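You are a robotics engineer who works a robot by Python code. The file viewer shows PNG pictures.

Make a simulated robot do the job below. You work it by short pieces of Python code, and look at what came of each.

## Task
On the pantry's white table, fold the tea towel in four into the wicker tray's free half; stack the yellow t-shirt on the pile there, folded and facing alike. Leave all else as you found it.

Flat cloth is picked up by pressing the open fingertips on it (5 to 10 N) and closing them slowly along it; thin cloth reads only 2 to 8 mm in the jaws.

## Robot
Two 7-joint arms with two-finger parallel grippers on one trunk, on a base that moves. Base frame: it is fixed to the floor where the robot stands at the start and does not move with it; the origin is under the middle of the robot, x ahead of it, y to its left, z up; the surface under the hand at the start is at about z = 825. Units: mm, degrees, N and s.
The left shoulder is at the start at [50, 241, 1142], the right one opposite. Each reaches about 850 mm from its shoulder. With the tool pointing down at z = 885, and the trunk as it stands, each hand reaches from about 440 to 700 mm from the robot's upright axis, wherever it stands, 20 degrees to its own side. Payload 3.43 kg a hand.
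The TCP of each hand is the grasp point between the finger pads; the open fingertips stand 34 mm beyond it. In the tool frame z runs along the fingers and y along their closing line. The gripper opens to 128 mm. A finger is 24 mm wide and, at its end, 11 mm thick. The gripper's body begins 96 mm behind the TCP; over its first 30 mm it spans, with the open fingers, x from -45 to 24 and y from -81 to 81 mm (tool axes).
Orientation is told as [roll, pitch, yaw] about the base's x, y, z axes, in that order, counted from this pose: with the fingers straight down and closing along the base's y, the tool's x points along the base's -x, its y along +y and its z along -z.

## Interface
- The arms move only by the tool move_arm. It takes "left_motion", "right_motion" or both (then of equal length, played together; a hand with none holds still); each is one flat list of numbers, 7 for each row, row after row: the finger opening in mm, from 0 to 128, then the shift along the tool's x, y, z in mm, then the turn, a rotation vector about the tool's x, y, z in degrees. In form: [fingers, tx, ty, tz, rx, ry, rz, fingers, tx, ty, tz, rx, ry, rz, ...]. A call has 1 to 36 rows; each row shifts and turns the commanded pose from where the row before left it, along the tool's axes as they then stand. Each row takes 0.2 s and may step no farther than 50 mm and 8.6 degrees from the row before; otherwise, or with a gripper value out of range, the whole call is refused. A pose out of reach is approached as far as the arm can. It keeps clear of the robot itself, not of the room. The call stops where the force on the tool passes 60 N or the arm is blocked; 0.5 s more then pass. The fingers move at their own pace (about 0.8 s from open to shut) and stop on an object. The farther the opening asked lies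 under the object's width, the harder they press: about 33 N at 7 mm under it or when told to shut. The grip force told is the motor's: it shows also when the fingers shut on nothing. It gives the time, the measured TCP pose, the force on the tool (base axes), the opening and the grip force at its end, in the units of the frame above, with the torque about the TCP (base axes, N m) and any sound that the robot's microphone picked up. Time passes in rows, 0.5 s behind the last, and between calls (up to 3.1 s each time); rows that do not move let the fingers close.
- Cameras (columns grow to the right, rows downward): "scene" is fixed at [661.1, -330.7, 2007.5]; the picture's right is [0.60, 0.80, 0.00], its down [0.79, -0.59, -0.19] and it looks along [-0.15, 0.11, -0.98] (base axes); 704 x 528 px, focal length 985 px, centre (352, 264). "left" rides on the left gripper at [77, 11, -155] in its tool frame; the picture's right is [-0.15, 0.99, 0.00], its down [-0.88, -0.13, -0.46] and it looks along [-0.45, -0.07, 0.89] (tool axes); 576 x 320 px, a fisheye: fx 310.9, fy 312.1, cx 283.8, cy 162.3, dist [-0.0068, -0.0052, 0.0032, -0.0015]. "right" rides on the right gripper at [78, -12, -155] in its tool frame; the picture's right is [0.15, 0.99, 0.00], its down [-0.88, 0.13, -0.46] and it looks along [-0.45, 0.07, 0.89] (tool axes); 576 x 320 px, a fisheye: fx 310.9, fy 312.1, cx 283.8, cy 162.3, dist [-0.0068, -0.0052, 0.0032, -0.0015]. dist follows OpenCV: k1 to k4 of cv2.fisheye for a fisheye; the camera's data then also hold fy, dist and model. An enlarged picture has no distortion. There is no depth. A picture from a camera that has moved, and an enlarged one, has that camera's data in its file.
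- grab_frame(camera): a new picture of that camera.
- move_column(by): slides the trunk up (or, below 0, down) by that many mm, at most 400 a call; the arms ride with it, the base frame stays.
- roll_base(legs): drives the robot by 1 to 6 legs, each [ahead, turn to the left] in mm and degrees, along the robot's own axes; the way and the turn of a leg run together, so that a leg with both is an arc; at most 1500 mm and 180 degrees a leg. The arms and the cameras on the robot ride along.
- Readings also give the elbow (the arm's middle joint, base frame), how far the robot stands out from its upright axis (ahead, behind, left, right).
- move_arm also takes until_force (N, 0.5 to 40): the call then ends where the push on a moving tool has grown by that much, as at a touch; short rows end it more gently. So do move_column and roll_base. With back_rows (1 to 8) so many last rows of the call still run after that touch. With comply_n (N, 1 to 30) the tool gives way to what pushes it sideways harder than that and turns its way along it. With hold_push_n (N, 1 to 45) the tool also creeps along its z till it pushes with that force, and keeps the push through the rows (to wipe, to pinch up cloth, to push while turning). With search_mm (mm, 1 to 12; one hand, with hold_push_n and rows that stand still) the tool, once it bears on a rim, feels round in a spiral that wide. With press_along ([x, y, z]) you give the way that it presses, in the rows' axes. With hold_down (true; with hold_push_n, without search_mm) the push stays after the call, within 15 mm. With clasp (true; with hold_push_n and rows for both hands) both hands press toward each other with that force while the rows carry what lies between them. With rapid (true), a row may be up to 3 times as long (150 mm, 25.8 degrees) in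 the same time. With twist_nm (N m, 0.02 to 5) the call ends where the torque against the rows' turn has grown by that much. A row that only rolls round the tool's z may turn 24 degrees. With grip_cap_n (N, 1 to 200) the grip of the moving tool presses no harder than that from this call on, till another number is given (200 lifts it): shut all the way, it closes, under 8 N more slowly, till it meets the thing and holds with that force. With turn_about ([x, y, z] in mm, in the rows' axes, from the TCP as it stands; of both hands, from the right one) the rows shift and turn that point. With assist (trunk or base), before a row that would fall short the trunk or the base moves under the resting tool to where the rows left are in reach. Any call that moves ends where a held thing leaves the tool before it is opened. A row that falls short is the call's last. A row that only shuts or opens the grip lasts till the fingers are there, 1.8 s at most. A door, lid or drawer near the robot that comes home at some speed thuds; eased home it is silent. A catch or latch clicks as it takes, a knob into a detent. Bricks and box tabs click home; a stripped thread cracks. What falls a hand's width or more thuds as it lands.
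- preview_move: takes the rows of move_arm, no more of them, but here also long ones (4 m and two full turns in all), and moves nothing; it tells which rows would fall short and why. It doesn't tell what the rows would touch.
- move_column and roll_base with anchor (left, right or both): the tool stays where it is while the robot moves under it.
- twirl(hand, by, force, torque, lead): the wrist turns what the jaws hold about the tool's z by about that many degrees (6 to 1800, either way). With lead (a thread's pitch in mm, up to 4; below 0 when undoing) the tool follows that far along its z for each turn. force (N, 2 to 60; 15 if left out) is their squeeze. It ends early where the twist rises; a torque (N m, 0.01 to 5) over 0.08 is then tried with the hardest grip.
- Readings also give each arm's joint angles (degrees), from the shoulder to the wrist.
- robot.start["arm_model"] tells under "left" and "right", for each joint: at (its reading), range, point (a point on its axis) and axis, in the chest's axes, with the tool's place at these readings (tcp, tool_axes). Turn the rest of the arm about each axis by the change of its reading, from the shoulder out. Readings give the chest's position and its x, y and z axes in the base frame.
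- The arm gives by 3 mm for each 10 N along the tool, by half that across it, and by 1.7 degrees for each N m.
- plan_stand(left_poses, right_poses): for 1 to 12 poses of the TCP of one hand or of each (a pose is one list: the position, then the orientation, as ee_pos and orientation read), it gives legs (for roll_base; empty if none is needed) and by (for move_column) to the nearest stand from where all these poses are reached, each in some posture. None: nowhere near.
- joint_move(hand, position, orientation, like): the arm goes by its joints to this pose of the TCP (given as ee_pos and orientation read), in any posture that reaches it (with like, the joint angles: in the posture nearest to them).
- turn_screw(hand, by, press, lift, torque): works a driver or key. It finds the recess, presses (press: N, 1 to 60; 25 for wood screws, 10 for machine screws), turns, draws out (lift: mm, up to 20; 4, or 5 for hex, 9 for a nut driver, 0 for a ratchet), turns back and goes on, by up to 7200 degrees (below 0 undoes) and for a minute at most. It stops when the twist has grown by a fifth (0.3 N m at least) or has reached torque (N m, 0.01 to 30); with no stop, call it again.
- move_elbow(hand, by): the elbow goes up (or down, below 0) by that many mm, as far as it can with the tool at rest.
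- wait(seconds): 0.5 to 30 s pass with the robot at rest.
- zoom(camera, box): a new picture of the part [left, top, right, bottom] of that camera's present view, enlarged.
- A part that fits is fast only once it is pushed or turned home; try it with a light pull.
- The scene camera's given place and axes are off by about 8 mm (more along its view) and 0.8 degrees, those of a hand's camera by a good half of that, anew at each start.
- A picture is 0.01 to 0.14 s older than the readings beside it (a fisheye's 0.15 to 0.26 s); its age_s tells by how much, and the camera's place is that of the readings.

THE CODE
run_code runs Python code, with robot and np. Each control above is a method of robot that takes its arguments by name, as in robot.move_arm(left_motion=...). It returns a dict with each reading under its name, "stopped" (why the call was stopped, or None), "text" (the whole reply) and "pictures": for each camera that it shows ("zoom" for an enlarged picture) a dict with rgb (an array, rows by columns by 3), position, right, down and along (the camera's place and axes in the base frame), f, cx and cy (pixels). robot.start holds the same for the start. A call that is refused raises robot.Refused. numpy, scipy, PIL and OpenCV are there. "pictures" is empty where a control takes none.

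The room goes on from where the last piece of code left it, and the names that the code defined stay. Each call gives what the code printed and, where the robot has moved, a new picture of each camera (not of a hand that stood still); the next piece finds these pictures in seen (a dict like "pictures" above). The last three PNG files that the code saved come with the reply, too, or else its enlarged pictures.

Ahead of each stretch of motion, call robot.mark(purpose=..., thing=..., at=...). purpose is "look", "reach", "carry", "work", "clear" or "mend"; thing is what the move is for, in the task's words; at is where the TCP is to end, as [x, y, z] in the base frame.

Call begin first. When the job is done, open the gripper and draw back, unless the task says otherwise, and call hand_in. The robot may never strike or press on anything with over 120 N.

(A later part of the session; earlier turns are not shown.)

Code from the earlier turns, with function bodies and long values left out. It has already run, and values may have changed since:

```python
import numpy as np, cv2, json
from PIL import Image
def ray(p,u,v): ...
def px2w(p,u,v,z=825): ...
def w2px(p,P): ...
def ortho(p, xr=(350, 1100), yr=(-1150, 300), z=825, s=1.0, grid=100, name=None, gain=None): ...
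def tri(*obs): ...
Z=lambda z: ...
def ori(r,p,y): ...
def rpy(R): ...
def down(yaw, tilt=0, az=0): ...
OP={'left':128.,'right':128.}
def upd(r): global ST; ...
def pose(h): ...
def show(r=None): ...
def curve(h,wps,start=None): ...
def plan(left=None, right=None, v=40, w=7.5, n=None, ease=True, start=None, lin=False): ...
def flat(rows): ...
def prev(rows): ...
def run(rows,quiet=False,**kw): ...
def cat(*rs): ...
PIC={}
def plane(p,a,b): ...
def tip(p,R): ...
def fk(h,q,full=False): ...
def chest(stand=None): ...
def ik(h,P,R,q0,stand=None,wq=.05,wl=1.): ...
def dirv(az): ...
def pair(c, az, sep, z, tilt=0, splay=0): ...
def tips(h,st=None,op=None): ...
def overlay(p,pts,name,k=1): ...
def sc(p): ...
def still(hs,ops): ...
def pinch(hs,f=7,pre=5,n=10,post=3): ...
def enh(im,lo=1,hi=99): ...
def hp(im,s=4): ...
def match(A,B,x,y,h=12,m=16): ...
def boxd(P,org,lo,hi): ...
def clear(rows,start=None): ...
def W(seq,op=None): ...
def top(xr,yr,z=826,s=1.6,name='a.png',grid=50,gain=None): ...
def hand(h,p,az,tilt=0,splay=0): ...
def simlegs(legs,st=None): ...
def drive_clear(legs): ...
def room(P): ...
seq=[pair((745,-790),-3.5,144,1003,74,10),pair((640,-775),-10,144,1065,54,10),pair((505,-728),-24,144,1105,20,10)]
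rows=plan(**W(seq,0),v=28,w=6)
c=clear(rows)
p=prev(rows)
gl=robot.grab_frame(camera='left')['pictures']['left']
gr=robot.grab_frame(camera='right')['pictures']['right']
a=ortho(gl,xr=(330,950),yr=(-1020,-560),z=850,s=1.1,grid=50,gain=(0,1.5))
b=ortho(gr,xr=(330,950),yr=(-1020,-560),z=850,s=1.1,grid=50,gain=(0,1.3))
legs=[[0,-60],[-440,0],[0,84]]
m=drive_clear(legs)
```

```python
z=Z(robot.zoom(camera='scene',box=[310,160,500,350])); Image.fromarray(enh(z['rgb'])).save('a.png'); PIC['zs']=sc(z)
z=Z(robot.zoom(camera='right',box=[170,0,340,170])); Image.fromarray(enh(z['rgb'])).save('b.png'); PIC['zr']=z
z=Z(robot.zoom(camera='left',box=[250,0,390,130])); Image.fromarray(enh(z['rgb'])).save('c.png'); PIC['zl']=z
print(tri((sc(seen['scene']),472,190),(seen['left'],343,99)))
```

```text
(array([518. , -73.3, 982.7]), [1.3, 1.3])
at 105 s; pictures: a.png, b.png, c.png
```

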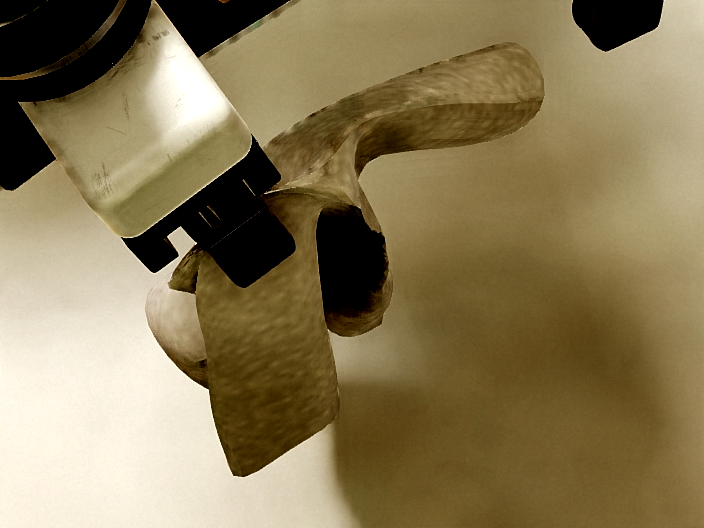

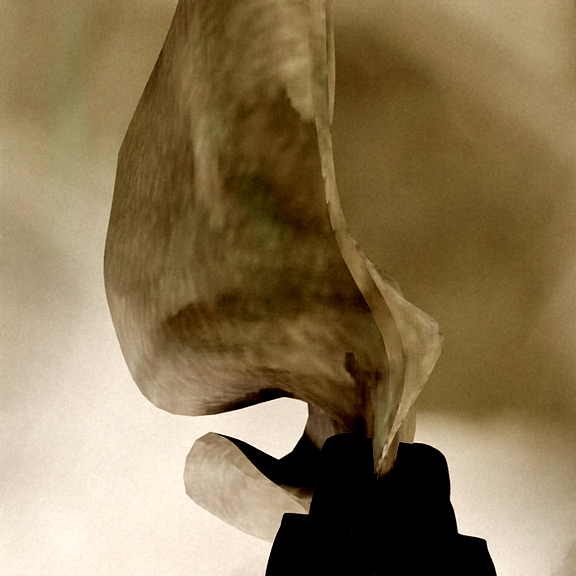

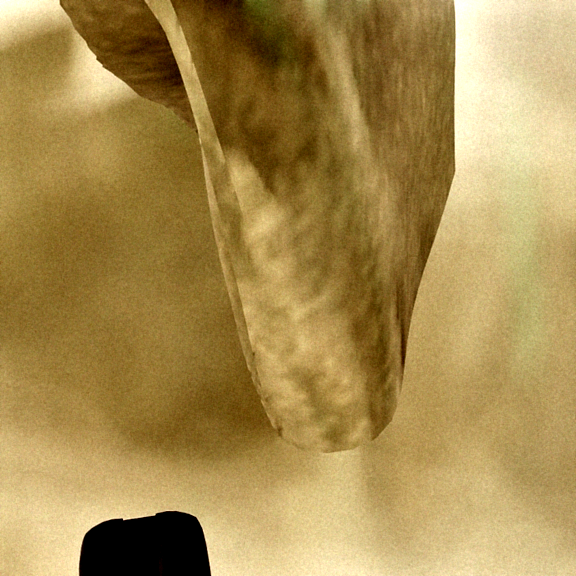

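```python
def tp(h):
    p,R=pose(h); return p+R.apply([0,0,34])
pR,RR=pose('right')
robot.mark(purpose='mend',thing='tea towel corner',at=[520,30,965])
rows=plan(left=[(*hand('left',[530,25,1070],-4,8,40),40),(*hand('left',[520,0,955],-4,0,75),60)],right=[(pR+[0,0,45],RR,0),(pR+[5,0,90],RR,0)],v=30)
clear(rows); p=prev(rows)
if 'every row' in p['text']: r=run(rows)
z=Z(robot.zoom(camera='left',box=[170,0,400,200])); PIC['zl']=z
```

```text
CLEAR {'left': (136, 5, 'body low', 943), 'right': (176, 10, 'body low', 1195)}
PREVIEW 11 every row is in reach
stopped: None
left [522.5, 32.6, 963.2] [-0.4, 75.3, 85.8] F [5.2, 1.8, 1.8] open 60.8 gf 0.0 q [74.8, 72.1, -93.4, 102.2, -15.5, 55.5, -100.1] elb [294.0, 413.0, 1111.0]
right [514.3, -221.5, 1225.5] [20.6, 9.7, -91.2] F [1.7, -0.6, -0.1] open 3.5 gf 32.9 q [122.0, 30.0, -72.3, 95.6, -73.2, 102.3, -18.9] elb [344.0, -504.0, 1294.0]
t 108.1 base [92.1, -108.0, -4.5] chest [92.7, -102.7, 1141.8] out [480.0, 280.0, 590.0, 450.0]
at 109 s; pictures: scene, right, left, 116_zoom.png
```

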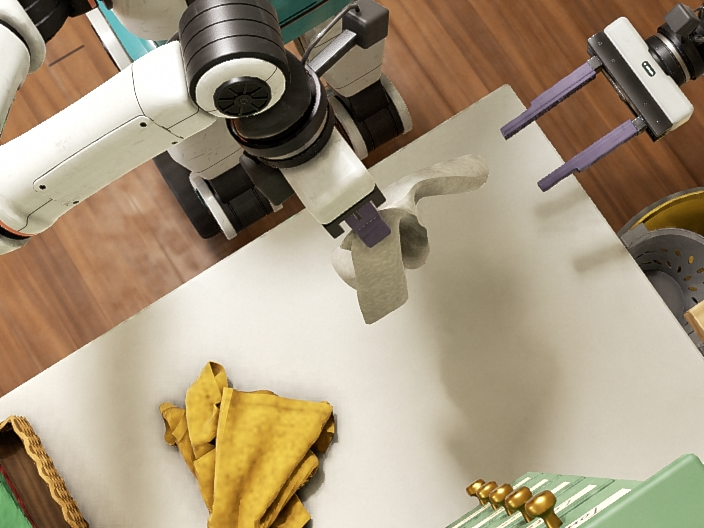

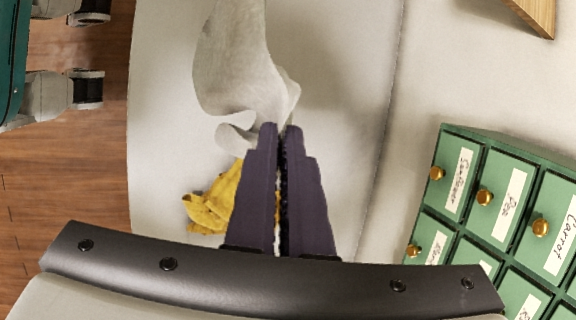

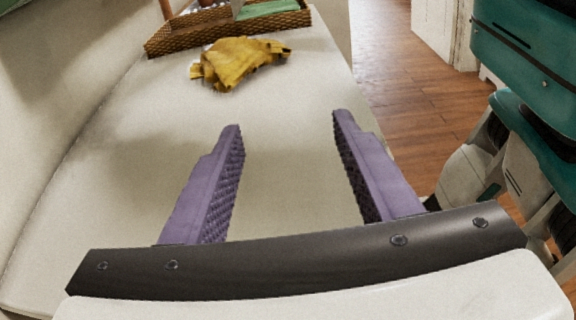

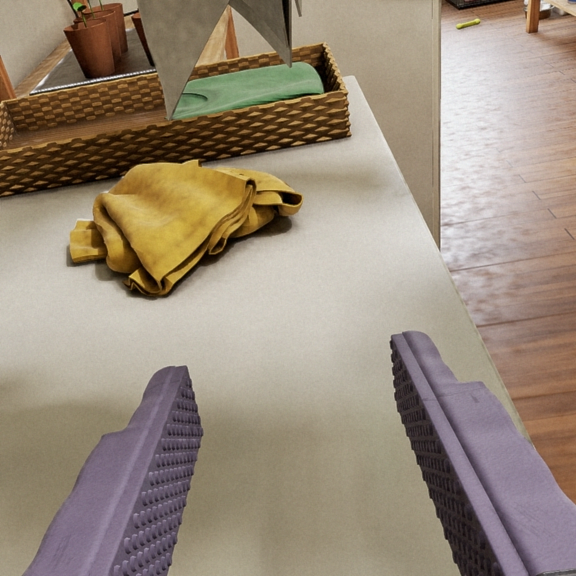

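```python
zl=Z(robot.zoom(camera='left',box=[205,0,325,70])); zs=sc(Z(robot.zoom(camera='scene',box=[310,140,510,340]))); zr=Z(robot.zoom(camera='right',box=[170,0,340,170]))
def epi(src,uv,dst,im,ts,col=(255,0,0)):
    d=ray(src,*uv); 
    for t in ts:
        P=src['position']+d*t; u,v=w2px(dst,P); cv2.circle(im,(int(u),int(v)),2,col,-1)
        if t%50==0: cv2.putText(im,'%d'%P[1],(int(u)+4,int(v)),0,.4,col,1)
im=enh(zs['rgb']).copy(); im2=enh(zr['rgb']).copy()
for uv,col in [((170,118),(255,0,0)),((290,68),(0,0,255)),((300,15),(0,160,0))]:
    epi(PIC['zl'],uv,zs,im,range(250,520,10),col); epi(PIC['zl'],uv,zr,im2,range(250,520,10),col)
    d=ray(PIC['zl'],*uv); print([(PIC['zl']['position']+d*t).round() for t in (300,350,400,450)])
Image.fromarray(zl['rgb']).save('a.png'); Image.fromarray(im).save('b.png'); Image.fromarray(im2).save('c.png')
```

```text
[array([ 547., -126., 1005.]), array([ 551., -175.,  992.]), array([ 556., -223.,  980.]), array([ 560., -271.,  968.])]
[array([ 497., -129., 1014.]), array([ 493., -177., 1003.]), array([ 489., -226.,  992.]), array([ 485., -275.,  982.])]
[array([ 490., -131., 1030.]), array([ 485., -180., 1022.]), array([ 480., -229., 1014.]), array([ 475., -278., 1006.])]
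at 109 s; pictures: a.png, b.png, c.png
```

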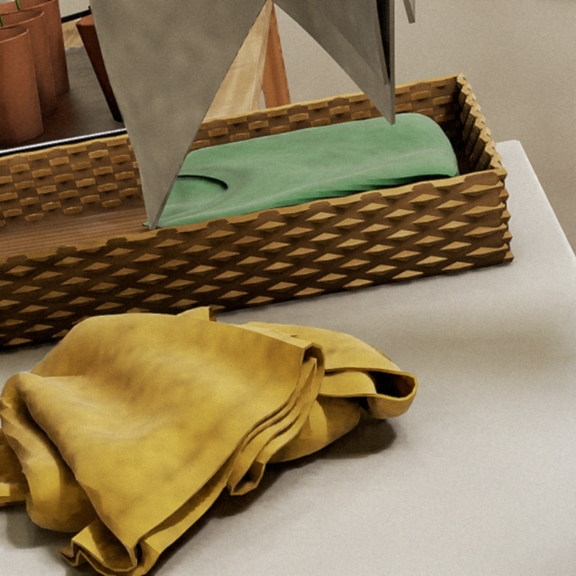

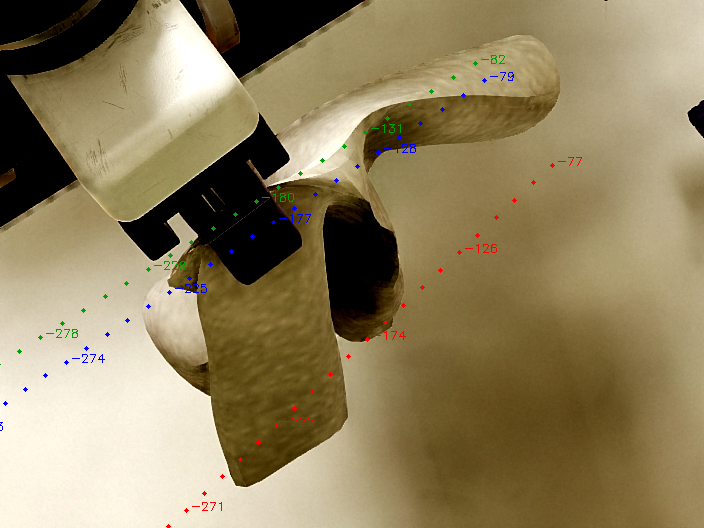

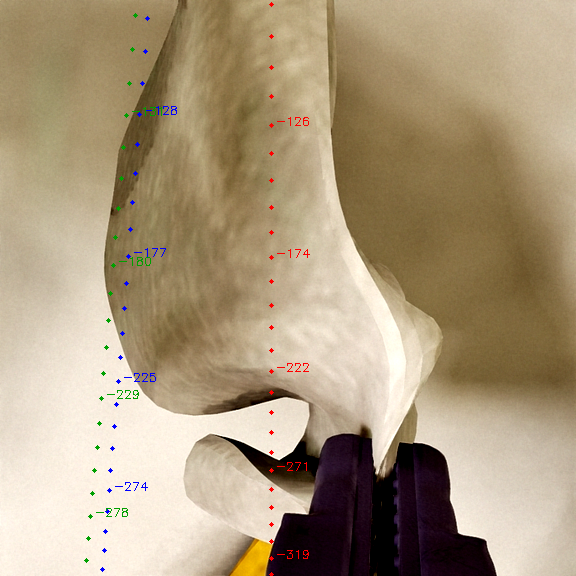

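```python
PIC['zlA']=zl
rows=plan(left=[(*hand('left',[547,-90,1003],-2,0,88),56)],v=28)
p=prev(rows)
if 'every row' in p['text']: r=run(rows)
zl=Z(robot.zoom(camera='left',box=[195,0,375,180])); PIC['zlB']=zl
```

```text
PREVIEW 6 every row is in reach
stopped: None
left [547.2, -56.1, 1004.6] [2.5, 87.7, 90.4] F [5.0, 2.4, 0.0] open 58.1 gf 0.1 q [70.9, 60.3, -88.9, 101.5, -2.7, 45.8, -106.1] elb [343.0, 380.0, 1087.0]
right [514.4, -221.7, 1225.5] [20.6, 9.7, -91.2] F [1.5, -0.8, 1.1] open 3.5 gf 33.2 q [122.0, 30.0, -72.3, 95.6, -73.2, 102.3, -18.9] elb [344.0, -504.0, 1294.0]
t 110.0 base [92.1, -108.0, -4.5] chest [92.7, -102.7, 1142.1] out [510.0, 280.0, 560.0, 450.0]
at 111 s; pictures: scene, left, 123_zoom.png
```

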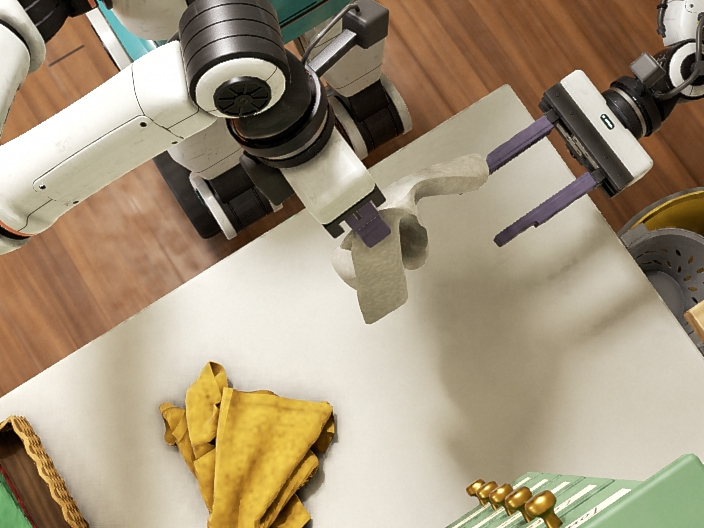

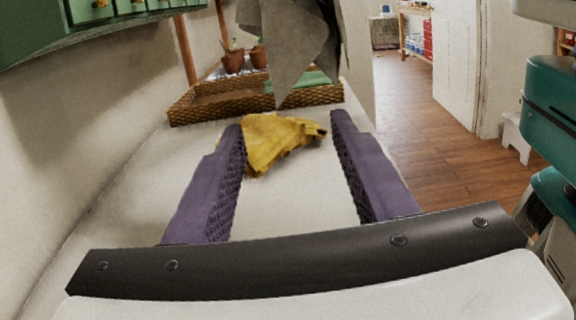

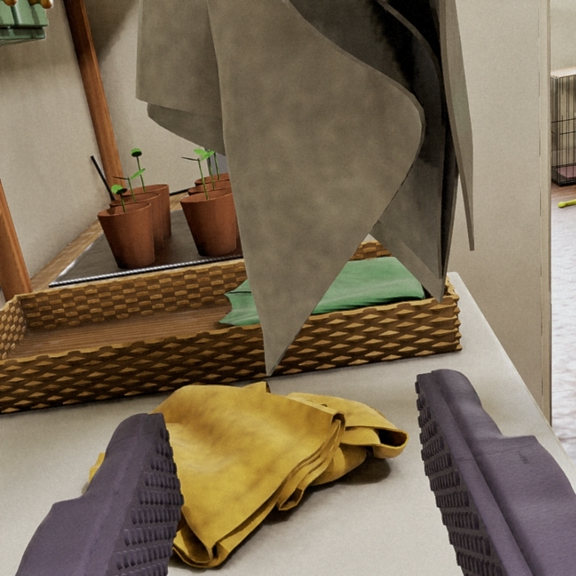

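```python
print(tri((PIC['zlB'],268,376),(PIC['zlA'],151,230)))
print(tri((PIC['zlB'],268,376),(zs,391,323)))
print('2nd',tri((PIC['zlB'],442,302),(PIC['zlA'],393,124)),'3rd',tri((PIC['zlB'],474,250),(PIC['zlA'],414,23)))
d=ray(PIC['zlB'],268,376); print([(PIC['zlB']['position']+d*t).round() for t in (240,270,300,330)])
z=Z(robot.zoom(camera='left',box=[230,0,360,125])); Image.fromarray(np.clip(z['rgb']*1.5,0,255).astype(np.uint8)).save('a.png')
```

```text
(array([ 550.8, -167.2,  993.8]), [0.8, 0.8])
(array([ 551. , -163.4,  995.5]), [1.0, 1.0])
2nd (array([ 490.9, -188.1, 1001.9]), [1.3, 1.3]) 3rd (array([ 487.7, -150.1, 1027. ]), [0.7, 0.7])
[array([ 549., -129., 1008.]), array([ 550., -158.,  998.]), array([ 551., -186.,  988.]), array([ 552., -214.,  977.])]
at 111 s; pictures: a.png
```

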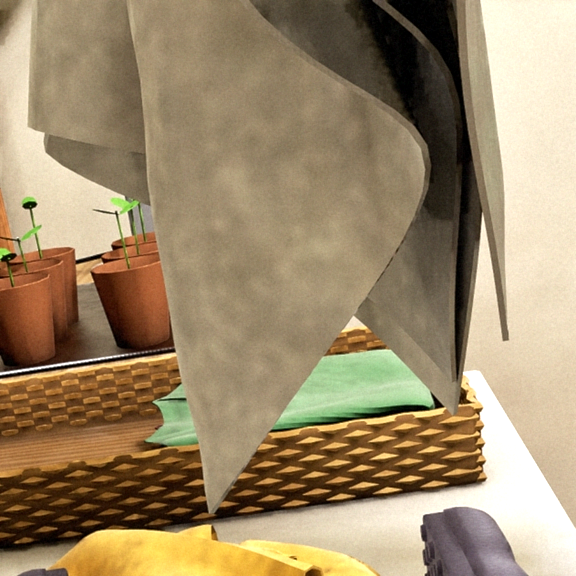

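```python
rows=plan(left=[(*hand('left',[541,-135,1007],12,0,88),48),(*hand('left',[555,-189,1007],14,0,88),46)],v=20)
p=prev(rows)
if 'every row' in p['text']:
    r=run(rows)
    PIC['g1']=Z(robot.zoom(camera='left',box=[215,40,355,180]))
    r=run(still(['left'],[20,0,0]))
z=Z(robot.zoom(camera='left',box=[215,40,355,180]))
```

```text
PREVIEW 7 every row is in reach
stopped: None
left [547.7, -156.0, 1007.9] [-6.4, 87.9, 97.7] F [2.4, 2.2, 0.2] open 45.6 gf 0.1 q [62.9, 50.8, -82.4, 116.0, 0.6, 7.0, -112.4] elb [368.0, 346.0, 1048.0]
right [514.2, -221.5, 1225.5] [20.6, 9.7, -91.2] F [1.5, -0.8, 1.1] open 3.5 gf 32.9 q [122.0, 30.0, -72.3, 95.6, -73.2, 102.3, -18.9] elb [344.0, -504.0, 1294.0]
t 112.5 base [92.1, -108.0, -4.5] chest [92.6, -102.6, 1142.1] out [500.0, 280.0, 530.0, 450.0]
stopped: None
left [547.4, -155.9, 1007.8] [-4.6, 88.0, 99.4] F [4.6, 2.3, -0.3] open 2.0 gf 32.7 q [62.8, 50.8, -82.3, 116.0, 0.7, 7.1, -112.4] elb [368.0, 346.0, 1048.0]
right [514.4, -221.7, 1225.4] [20.6, 9.7, -91.2] F [1.6, -0.9, 1.1] open 3.5 gf 32.4 q [122.0, 30.0, -72.4, 95.6, -73.2, 102.3, -18.9] elb [344.0, -504.0, 1294.0]
t 114.0 base [92.1, -108.1, -4.5] chest [92.7, -102.7, 1142.1] out [490.0, 280.0, 530.0, 450.0]
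at 115 s; pictures: scene, left, 128_zoom.png, 130_zoom.png
```

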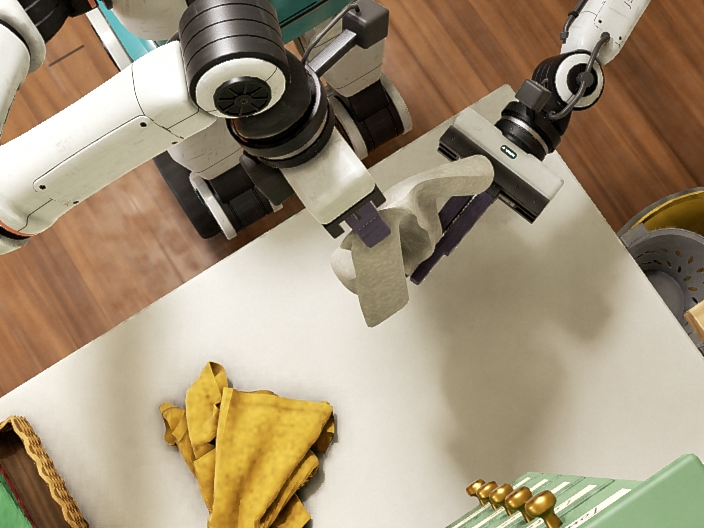

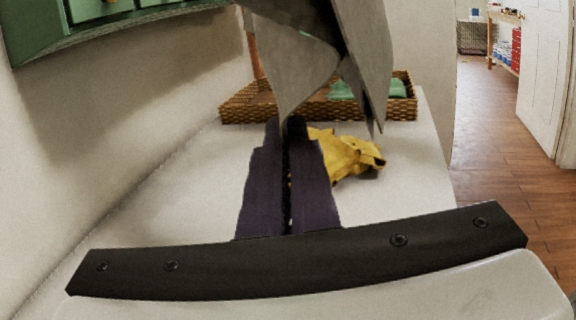

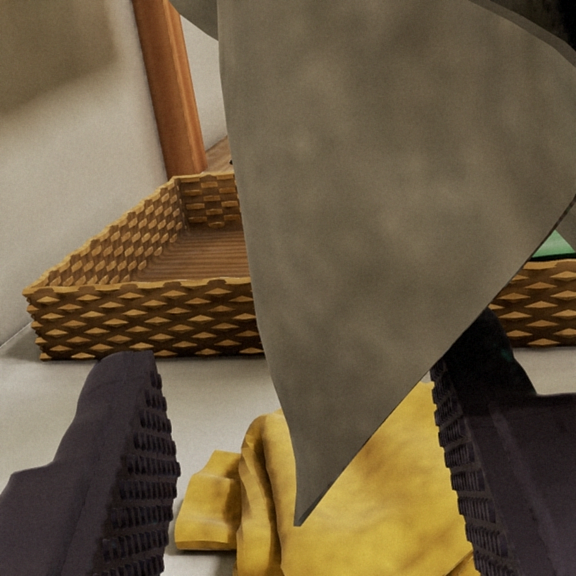

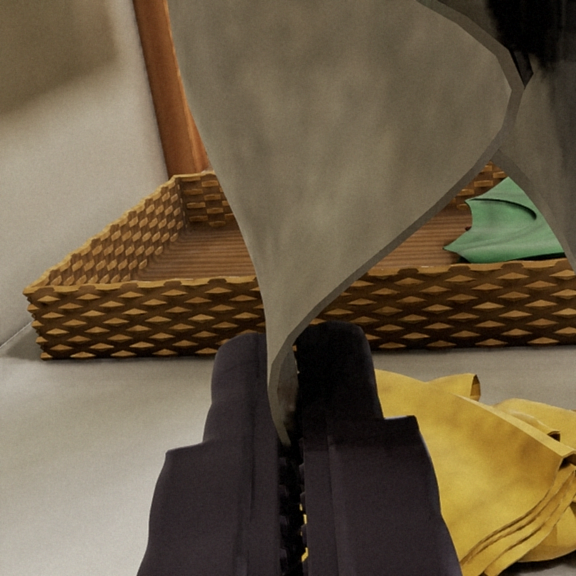

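```python
pR,RR=pose('right')
A=plan(left=[(*hand('left',[560,-95,1090],5,15,62),0),(*hand('left',[575,-30,1215],-4,45,18),0)],right=[(pR+[0,-5,0],RR,0),(pR+[0,-10,-5],RR,0)],v=30)
sA={'left':hand('left',[575,-30,1215],-4,45,18),'right':(pR+[0,-10,-5],RR)}
OPs=dict(OP)
B=plan(left=[(*hand('left',[578,-40,1260],-4,52,10),0),(*hand('left',[580,-60,1310],-4,58,6),0)],right=[(*hand('right',[525,-290,1150],-4,12,45),50),(*hand('right',[560,-270,1030],-4,0,86),56)],v=30,start=sA)
B['right'][:,0]=np.maximum(B['right'][:,0],40)
O={'left':np.array([[0,0,0,0,0,0,0.]]),'right':np.array([[40,0,0,0,0,0,0.]])}
rows=cat(A,O,B); clear(rows); p=prev(rows)
if 'every row' in p['text']: r=run(rows)
```

```text
CLEAR {'left': (125, 4, 'body low', 968), 'right': (105, 23, 'body low', 983)}
PREVIEW 26 every row is in reach
stopped: None
left [551.9, -54.8, 1327.7] [-58.1, 3.2, 81.0] F [-1.4, -0.4, -6.3] open 2.0 gf 32.8 q [157.4, 31.3, -102.9, 106.8, -82.9, 74.9, -15.8] elb [282.0, 269.0, 1394.0]
right [557.2, -303.5, 1032.6] [0.0, 86.2, -94.1] F [0.3, -5.3, 4.0] open 54.6 gf 0.2 q [55.8, 59.6, -58.8, 87.5, -20.7, 67.2, -88.3] elb [250.0, -617.0, 1054.0]
t 121.0 base [92.1, -108.1, -4.6] chest [92.5, -102.7, 1141.6] out [540.0, 280.0, 450.0, 570.0]
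at 121 s; pictures: scene, right, left
```

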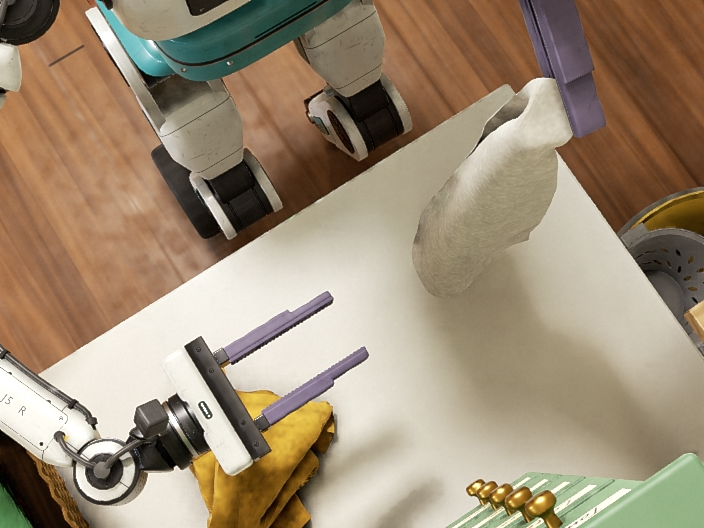

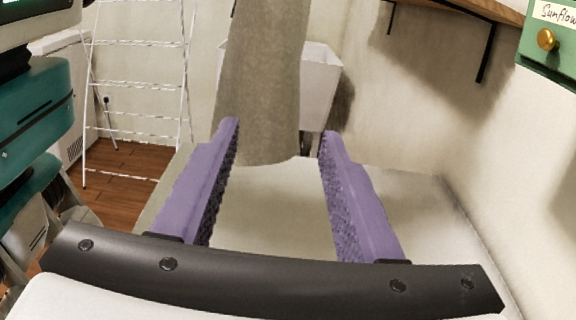

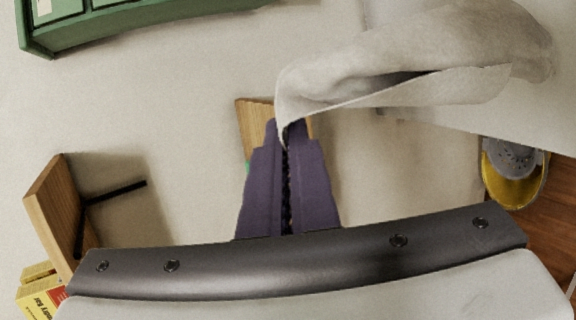

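```python
zl=Z(robot.zoom(camera='left',box=[270,0,576,150])); zs=sc(Z(robot.zoom(camera='scene',box=[380,60,620,310]))); zr=Z(robot.zoom(camera='right',box=[170,0,370,200]))
Image.fromarray(enh(zl['rgb'])).save('a.png'); Image.fromarray(enh(zs['rgb'])).save('b.png'); Image.fromarray(enh(zr['rgb'])).save('c.png')
```

```text
at 127 s; pictures: a.png, b.png, c.png
```

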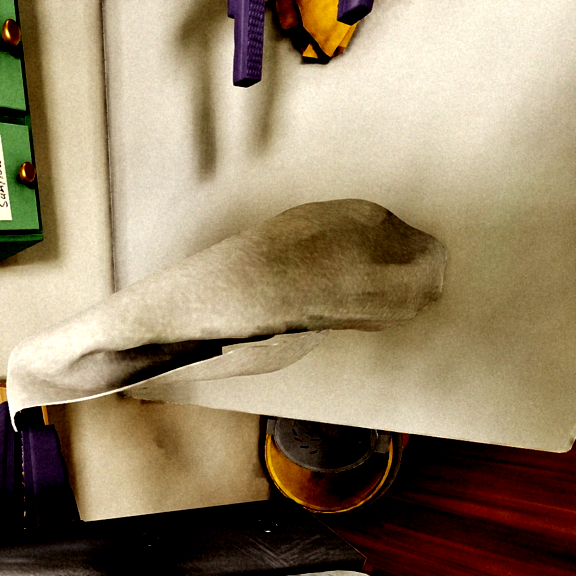

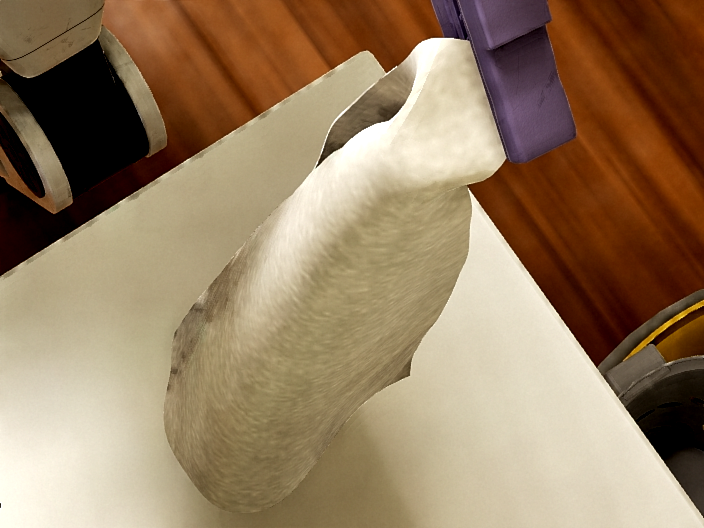

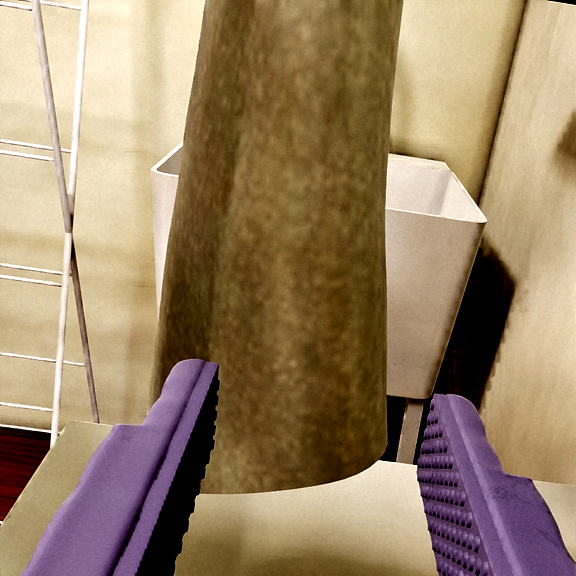

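```python
print('K',tri((zl,222,348),(zs,410,377)), 'grip',tp('left'))
print('bottom',tri((zr,290,490),(zs,225,510)),tri((zr,385,450),(zs,290,495)))
z2=Z(robot.zoom(camera='left',box=[370,20,560,130])); Image.fromarray(enh(z2['rgb'])).save('a.png')
im=enh(zs['rgb']).copy(); im2=enh(zr['rgb']).copy()
for uv,col in [((222,348),(255,0,0)),((330,330),(0,0,255)),((445,270),(0,160,0))]:
    d=ray(zl,*uv)
    for t in range(200,700,10):
        P=zl['position']+d*t
        for I,c in ((im,zs),(im2,zr)):
            u,v=w2px(c,P); cv2.circle(I,(int(u),int(v)),2,col,-1)
            if t%50==0: cv2.putText(I,'%d'%P[2],(int(u)+4,int(v)),0,.4,col,1)
Image.fromarray(im).save('b.png'); Image.fromarray(im2).save('c.png')
```

```text
K (array([ 601.9,  -69.7, 1051. ]), [7.1, 7.1]) grip [ 580.25276655  -60.30607842 1309.76111126]
bottom (array([ 576.3, -164. ,  935.3]), [14.0, 14.0]) (array([ 605.8, -137.1,  948.1]), [0.9, 0.9])
at 128 s; pictures: a.png, b.png, c.png
```

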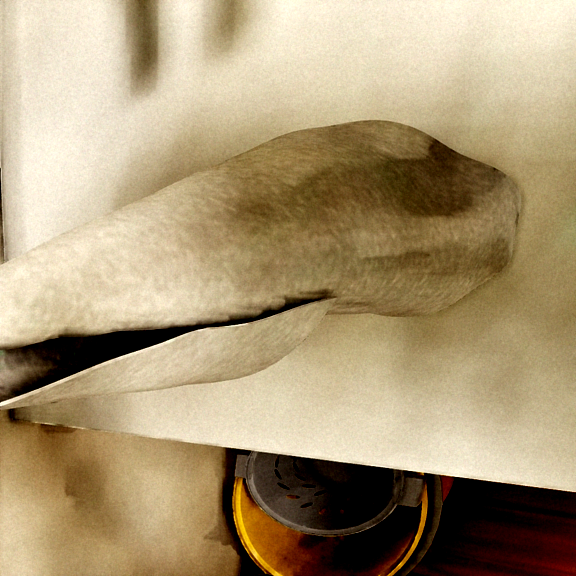

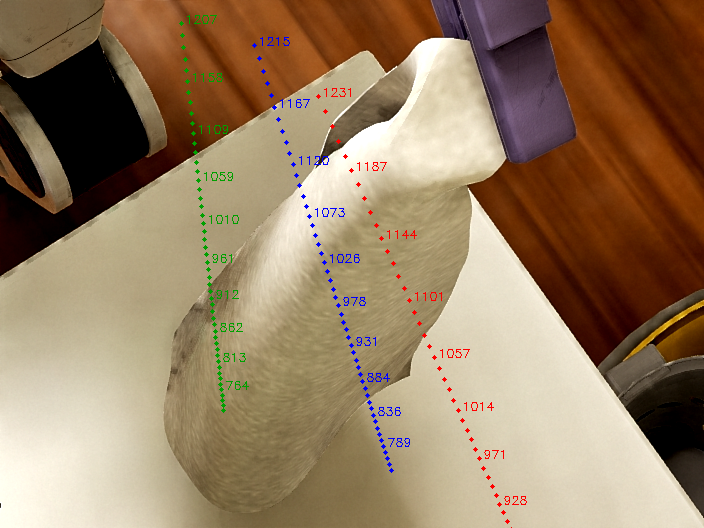

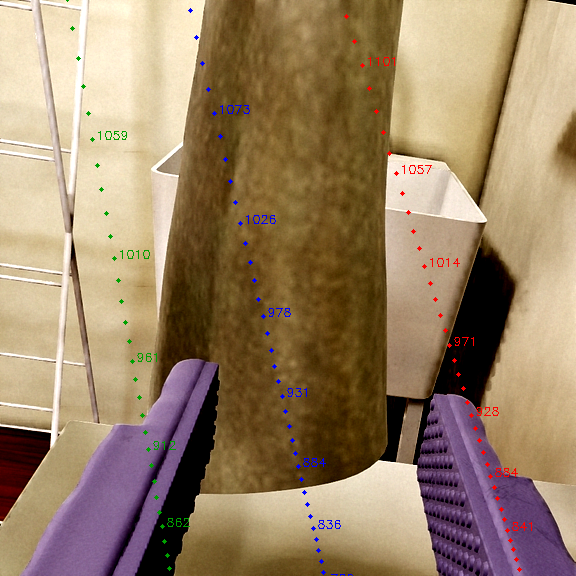

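```python
RL=down(15,78,15)
rows=plan(left=[(tip([590,-50,1335],RL),RL,0)],v=30,w=8)
clear(rows); p=prev(rows)
if 'every row' in p['text']: r=run(rows); upd(robot.wait(seconds=1.0))
zs=sc(Z(robot.zoom(camera='scene',box=[380,60,640,330]))); zr=Z(robot.zoom(camera='right',box=[150,0,400,230]))
```

```text
CLEAR {'left': (139, 12, 'body low', 1275)}
PREVIEW 13 every row is in reach
stopped: None
left [557.4, -58.4, 1341.9] [0.6, -77.9, 14.5] F [-5.7, -1.2, -7.5] open 2.0 gf 33.3 q [156.8, 13.6, -104.6, 107.2, -102.9, 96.2, -79.4] elb [291.0, 178.0, 1421.0]
right [557.2, -303.6, 1032.7] [0.0, 86.0, -94.2] F [1.1, -4.9, 2.7] open 54.6 gf 0.1 q [55.8, 59.6, -58.8, 87.6, -20.9, 67.2, -88.2] elb [250.0, -617.0, 1054.0]
t 130.6 base [92.1, -108.1, -4.5] chest [92.5, -102.8, 1142.1] out [540.0, 280.0, 350.0, 570.0]
at 134 s; pictures: scene, left, 142_zoom.png, 143_zoom.png
```

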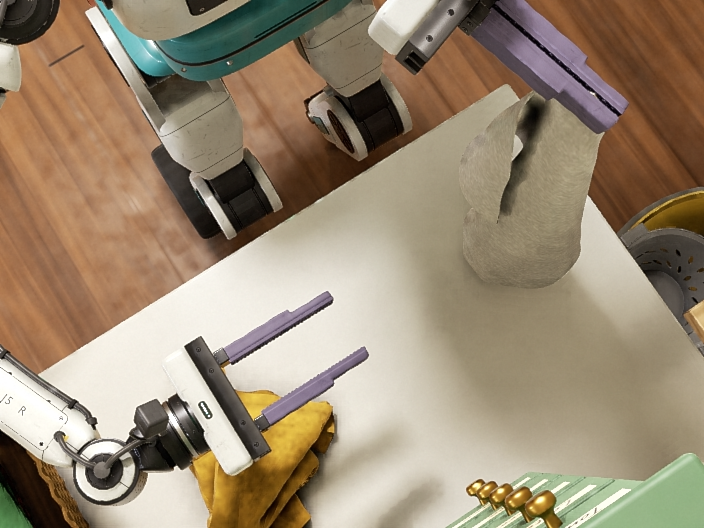

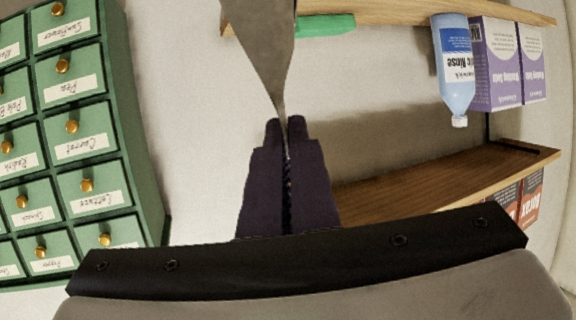

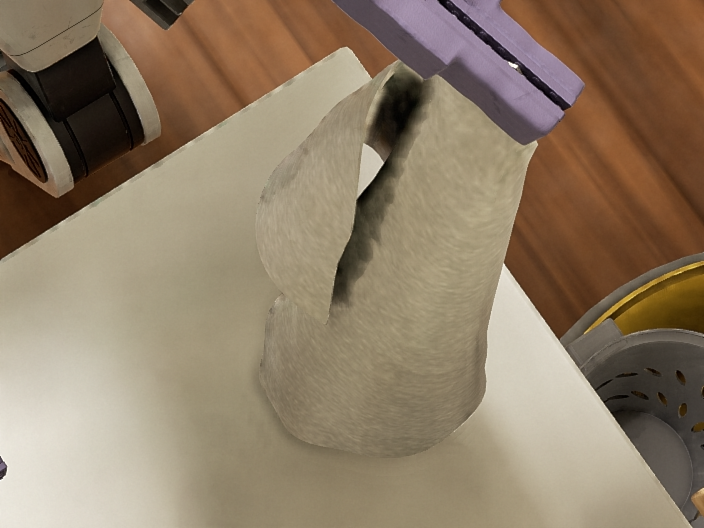

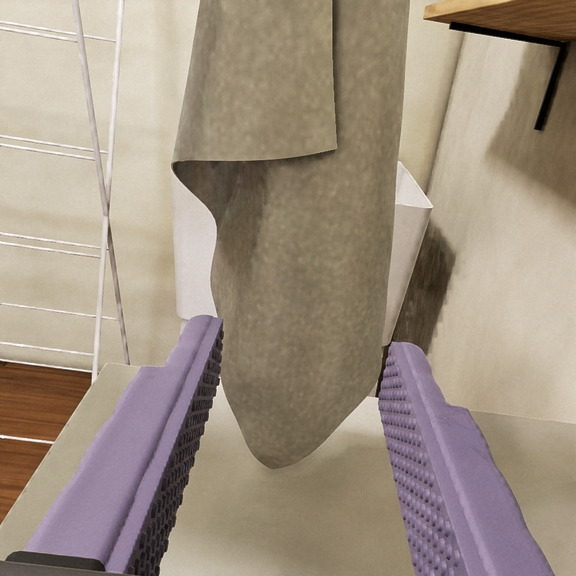

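```python
print('C2',tri((zr,336,150),(zs,327,322)))
print('edge up',tri((zr,333,20),(zs,350,235)))
print('lobe',tri((zr,173,166),(zs,262,250)),tri((zr,173,166),(zs,258,215)))
print('bottom',tri((zr,275,468),(zs,320,445)),tri((zr,275,468),(zs,285,432)), px2w(zr,275,468,826))
im=enh(zs['rgb']).copy()
for uv,col in [((336,150),(255,0,0)),((255,162),(0,0,255)),((173,166),(0,160,0)),((275,468),(255,0,255))]:
    d=ray(zr,*uv)
    for t in range(260,560,10):
        P=zr['position']+d*t
        u,v=w2px(zs,P); cv2.circle(im,(int(u),int(v)),2,col,-1)
        if t%50==0: cv2.putText(im,'%d'%P[1],(int(u)+4,int(v)),0,.4,col,1)
Image.fromarray(im).save('b.png')
z=Z(robot.zoom(camera='scene',box=[450,130,560,250])); Image.fromarray(enh(z['rgb'])).save('a.png')
```

```text
C2 (array([ 576. ,  -98.1, 1072.3]), [2.7, 2.7])
edge up (array([ 560.8,  -79.6, 1132.6]), [8.1, 8.1])
lobe (array([ 506.3,  -95.8, 1049.5]), [15.0, 15.0]) (array([ 497.6,  -84.9, 1048. ]), [7.6, 7.6])
bottom (array([590.8, -85.1, 838.2]), [18.5, 18.5]) (array([ 580.7, -101.4,  852.1]), [10.1, 10.1]) [574.4207593  -64.18826686 826.        ]
at 136 s; pictures: b.png, a.png
```

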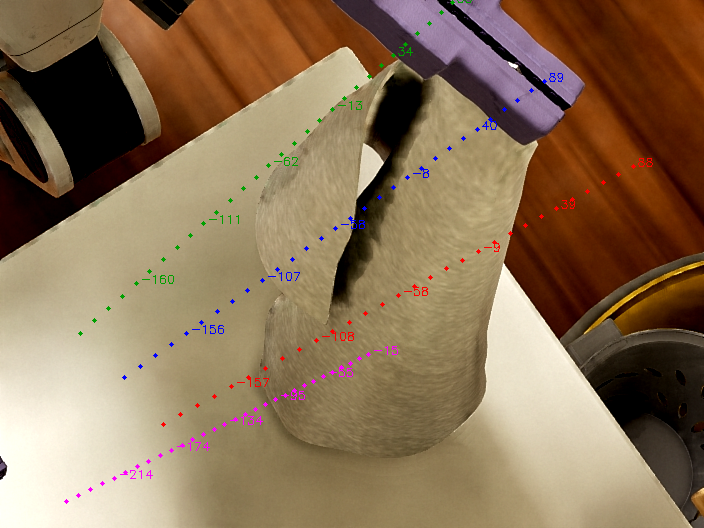

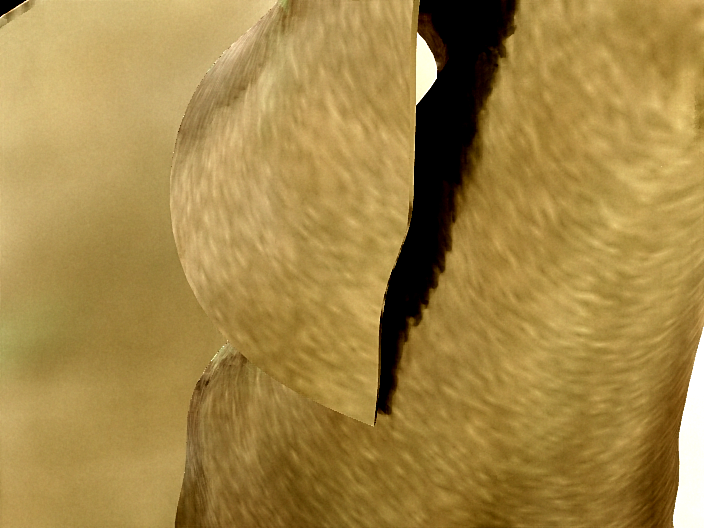

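```python
RL1=down(-30,78,-30); RL2=down(-72,78,-72)
rows=plan(left=[(np.array([575,-48,1368]),RL1,0),(np.array([590,-40,1392]),RL2,0)],right=[(*hand('right',[555,-235,1055],-4,0,96),50),(*hand('right',[548,-185,1085],-4,0,106),44)],v=30,w=6)
clear(rows); p=prev(rows)
if 'every row' in p['text']: r=run(rows); upd(robot.wait(seconds=1.5))
zs=sc(Z(robot.zoom(camera='scene',box=[400,70,640,310]))); zr=Z(robot.zoom(camera='right',box=[190,0,390,200]))
```

```text
CLEAR {'left': (104, 16, 'body low', 1277), 'right': (118, 0, 'body low', 945)}
PREVIEW 17 left hand would fall short: row 15, 16 (row 15: joint 7 at its end (1 is at the shoulder); short by 3.0 mm and 4.0 degrees; another posture of the arm reaches the last pose; with assist the robot looks for a place from which the rows are in reach)
at 136 s; pictures: scene, 147_zoom.png, 148_zoom.png
```

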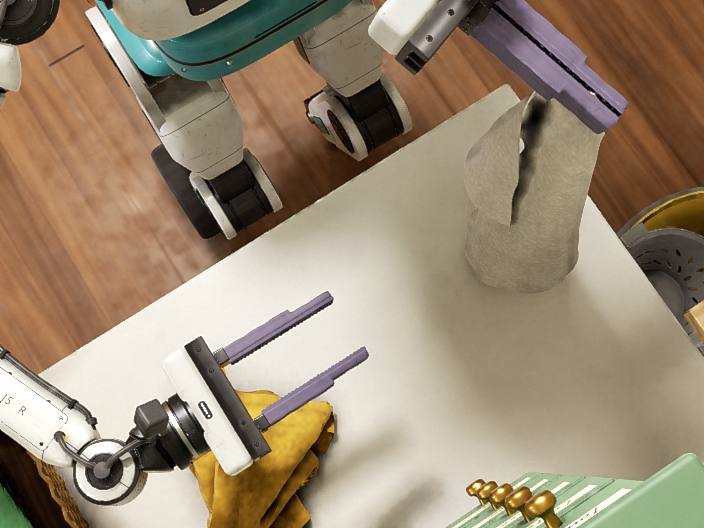

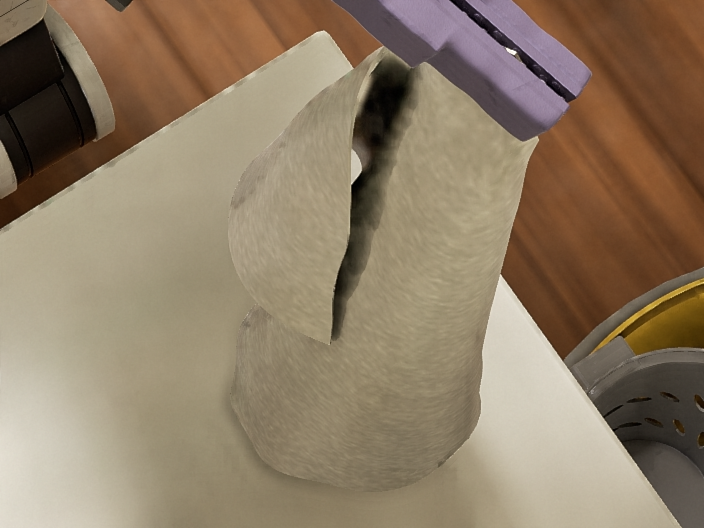

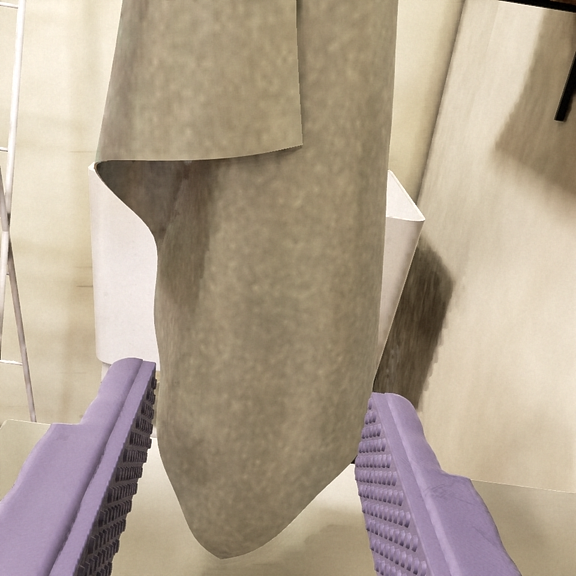

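```python
for az,roll in [(-68,10),(-64,8),(-60,8),(-55,0)]:
    RL1=down(-25+roll/2,78,-25); RL2=down(az+roll,78,az)
    rows=plan(left=[(np.array([575,-48,1368]),RL1,0),(np.array([590,-40,1392]),RL2,0)],right=[(*hand('right',[560,-235,1055],0,0,96),50),(*hand('right',[562,-190,1085],6,0,106),44)],v=30,w=6)
    clear(rows); p=prev(rows)
    if 'every row' in p['text']: print(az,roll); break
if 'every row' in p['text']: r=run(rows); upd(robot.wait(seconds=1.5))
zs=sc(Z(robot.zoom(camera='scene',box=[400,70,640,310]))); zr=Z(robot.zoom(camera='right',box=[190,0,390,200]))
```

```text
CLEAR {'left': (113, 15, 'body low', 1277), 'right': (98, 15, 'body low', 945)}
PREVIEW 16 every row is in reach
-68 10
stopped: None
left [590.0, -40.0, 1391.7] [-39.3, -74.5, -27.9] F [3.8, 1.5, -2.6] open 2.0 gf 32.9 q [95.3, 39.2, -33.8, 90.9, -76.0, 71.2, -172.4] elb [420.0, 301.0, 1181.0]
right [565.5, -222.9, 1075.7] [-179.9, 74.2, 96.3] F [-0.8, -5.8, 3.2] open 45.6 gf 0.1 q [53.5, 41.7, -55.4, 79.4, -11.7, 71.8, -92.4] elb [309.0, -556.0, 1007.0]
t 140.2 base [92.0, -108.0, -4.5] chest [92.6, -102.6, 1141.9] out [570.0, 280.0, 500.0, 510.0]
at 143 s; pictures: scene, right, left, 153_zoom.png, 154_zoom.png
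```

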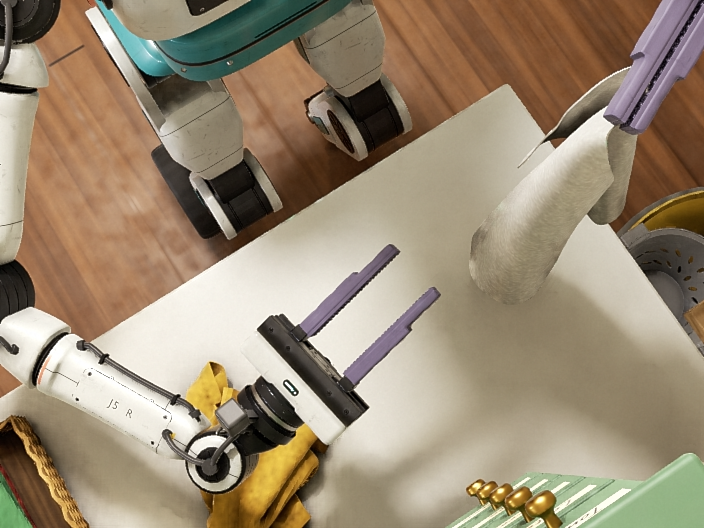

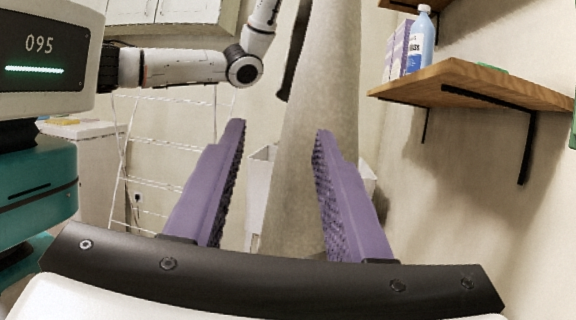

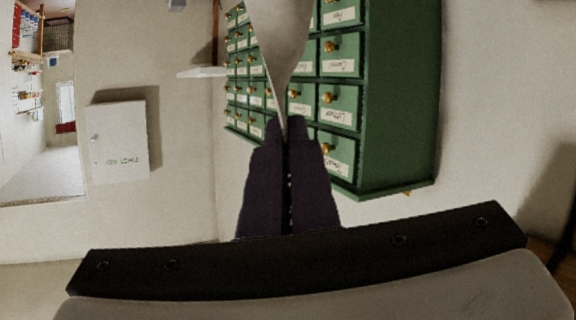

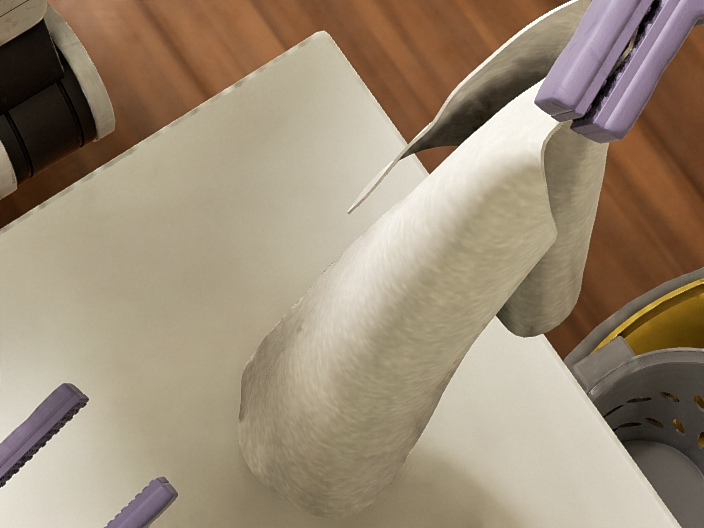

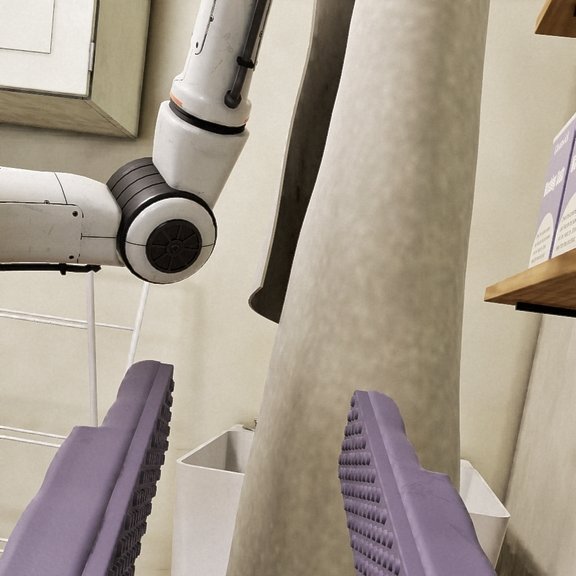

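```python
print('C2',tri((zr,263,286),(zs,348,213)))
print('lower edge',tri((zr,249,300),(zs,400,158)),tri((zr,249,300),(zs,380,180)))
print('body left sil. at C2 height', [ (zr['position']+ray(zr,285,300)*t).round() for t in (270,300,330)])
for zz in (1080,1110,1140): print(zz,[px2w(zs,*uv,zz).round() for uv in [(348,213),(400,158),(330,262),(380,215),(425,175)]])
PIC['c2a']=zr; PIC['c2s']=zs
```

```text
C2 (array([ 546.1,  -60.5, 1122.1]), [0.3, 0.3])
lower edge (array([ 538.7,  -25.6, 1116.2]), [1.3, 1.3]) (array([ 540.5,  -38.5, 1115.9]), [1.9, 1.9])
body left sil. at C2 height [array([ 559., -125., 1116.]), array([ 557.,  -95., 1117.]), array([ 556.,  -65., 1118.])]
1080 [array([ 541.,  -47., 1080.]), array([ 535.,  -13., 1080.]), array([ 554.,  -68., 1080.]), array([ 550.,  -36., 1080.]), array([ 548.,   -9., 1080.])]
1110 [array([ 545.,  -57., 1110.]), array([ 539.,  -23., 1110.]), array([ 557.,  -76., 1110.]), array([ 554.,  -46., 1110.]), array([ 552.,  -19., 1110.])]
1140 [array([ 549.,  -66., 1140.]), array([ 543.,  -34., 1140.]), array([ 561.,  -85., 1140.]), array([ 557.,  -56., 1140.]), array([ 555.,  -30., 1140.])]
at 143 s; pictures: none, as the robot has not moved
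```

```python
rows=plan(right=[(*hand('right',[535,-125,1108],-4,0,110),34),(*hand('right',[535,-78,1124],-5,0,110),34)],v=22)
p=prev(rows)
if 'every row' in p['text']: r=run(rows)
zs=sc(Z(robot.zoom(camera='scene',box=[450,110,590,230]))); zr=Z(robot.zoom(camera='right',box=[220,50,350,180]))
```

```text
PREVIEW 8 every row is in reach
stopped: None
left [590.2, -40.1, 1391.9] [-39.2, -74.6, -27.9] F [3.7, 1.9, -1.9] open 2.0 gf 32.9 q [95.3, 39.3, -33.9, 91.0, -75.9, 71.0, -172.4] elb [420.0, 302.0, 1182.0]
right [532.2, -109.2, 1112.6] [179.5, 69.6, 84.5] F [0.1, -5.1, 2.9] open 35.5 gf 0.1 q [47.4, 37.9, -55.3, 104.4, -12.3, 36.1, -98.0] elb [304.0, -539.0, 978.0]
t 145.1 base [92.1, -108.1, -4.5] chest [92.7, -102.6, 1142.5] out [520.0, 280.0, 500.0, 490.0]
at 146 s; pictures: scene, right, 158_zoom.png, 159_zoom.png
```

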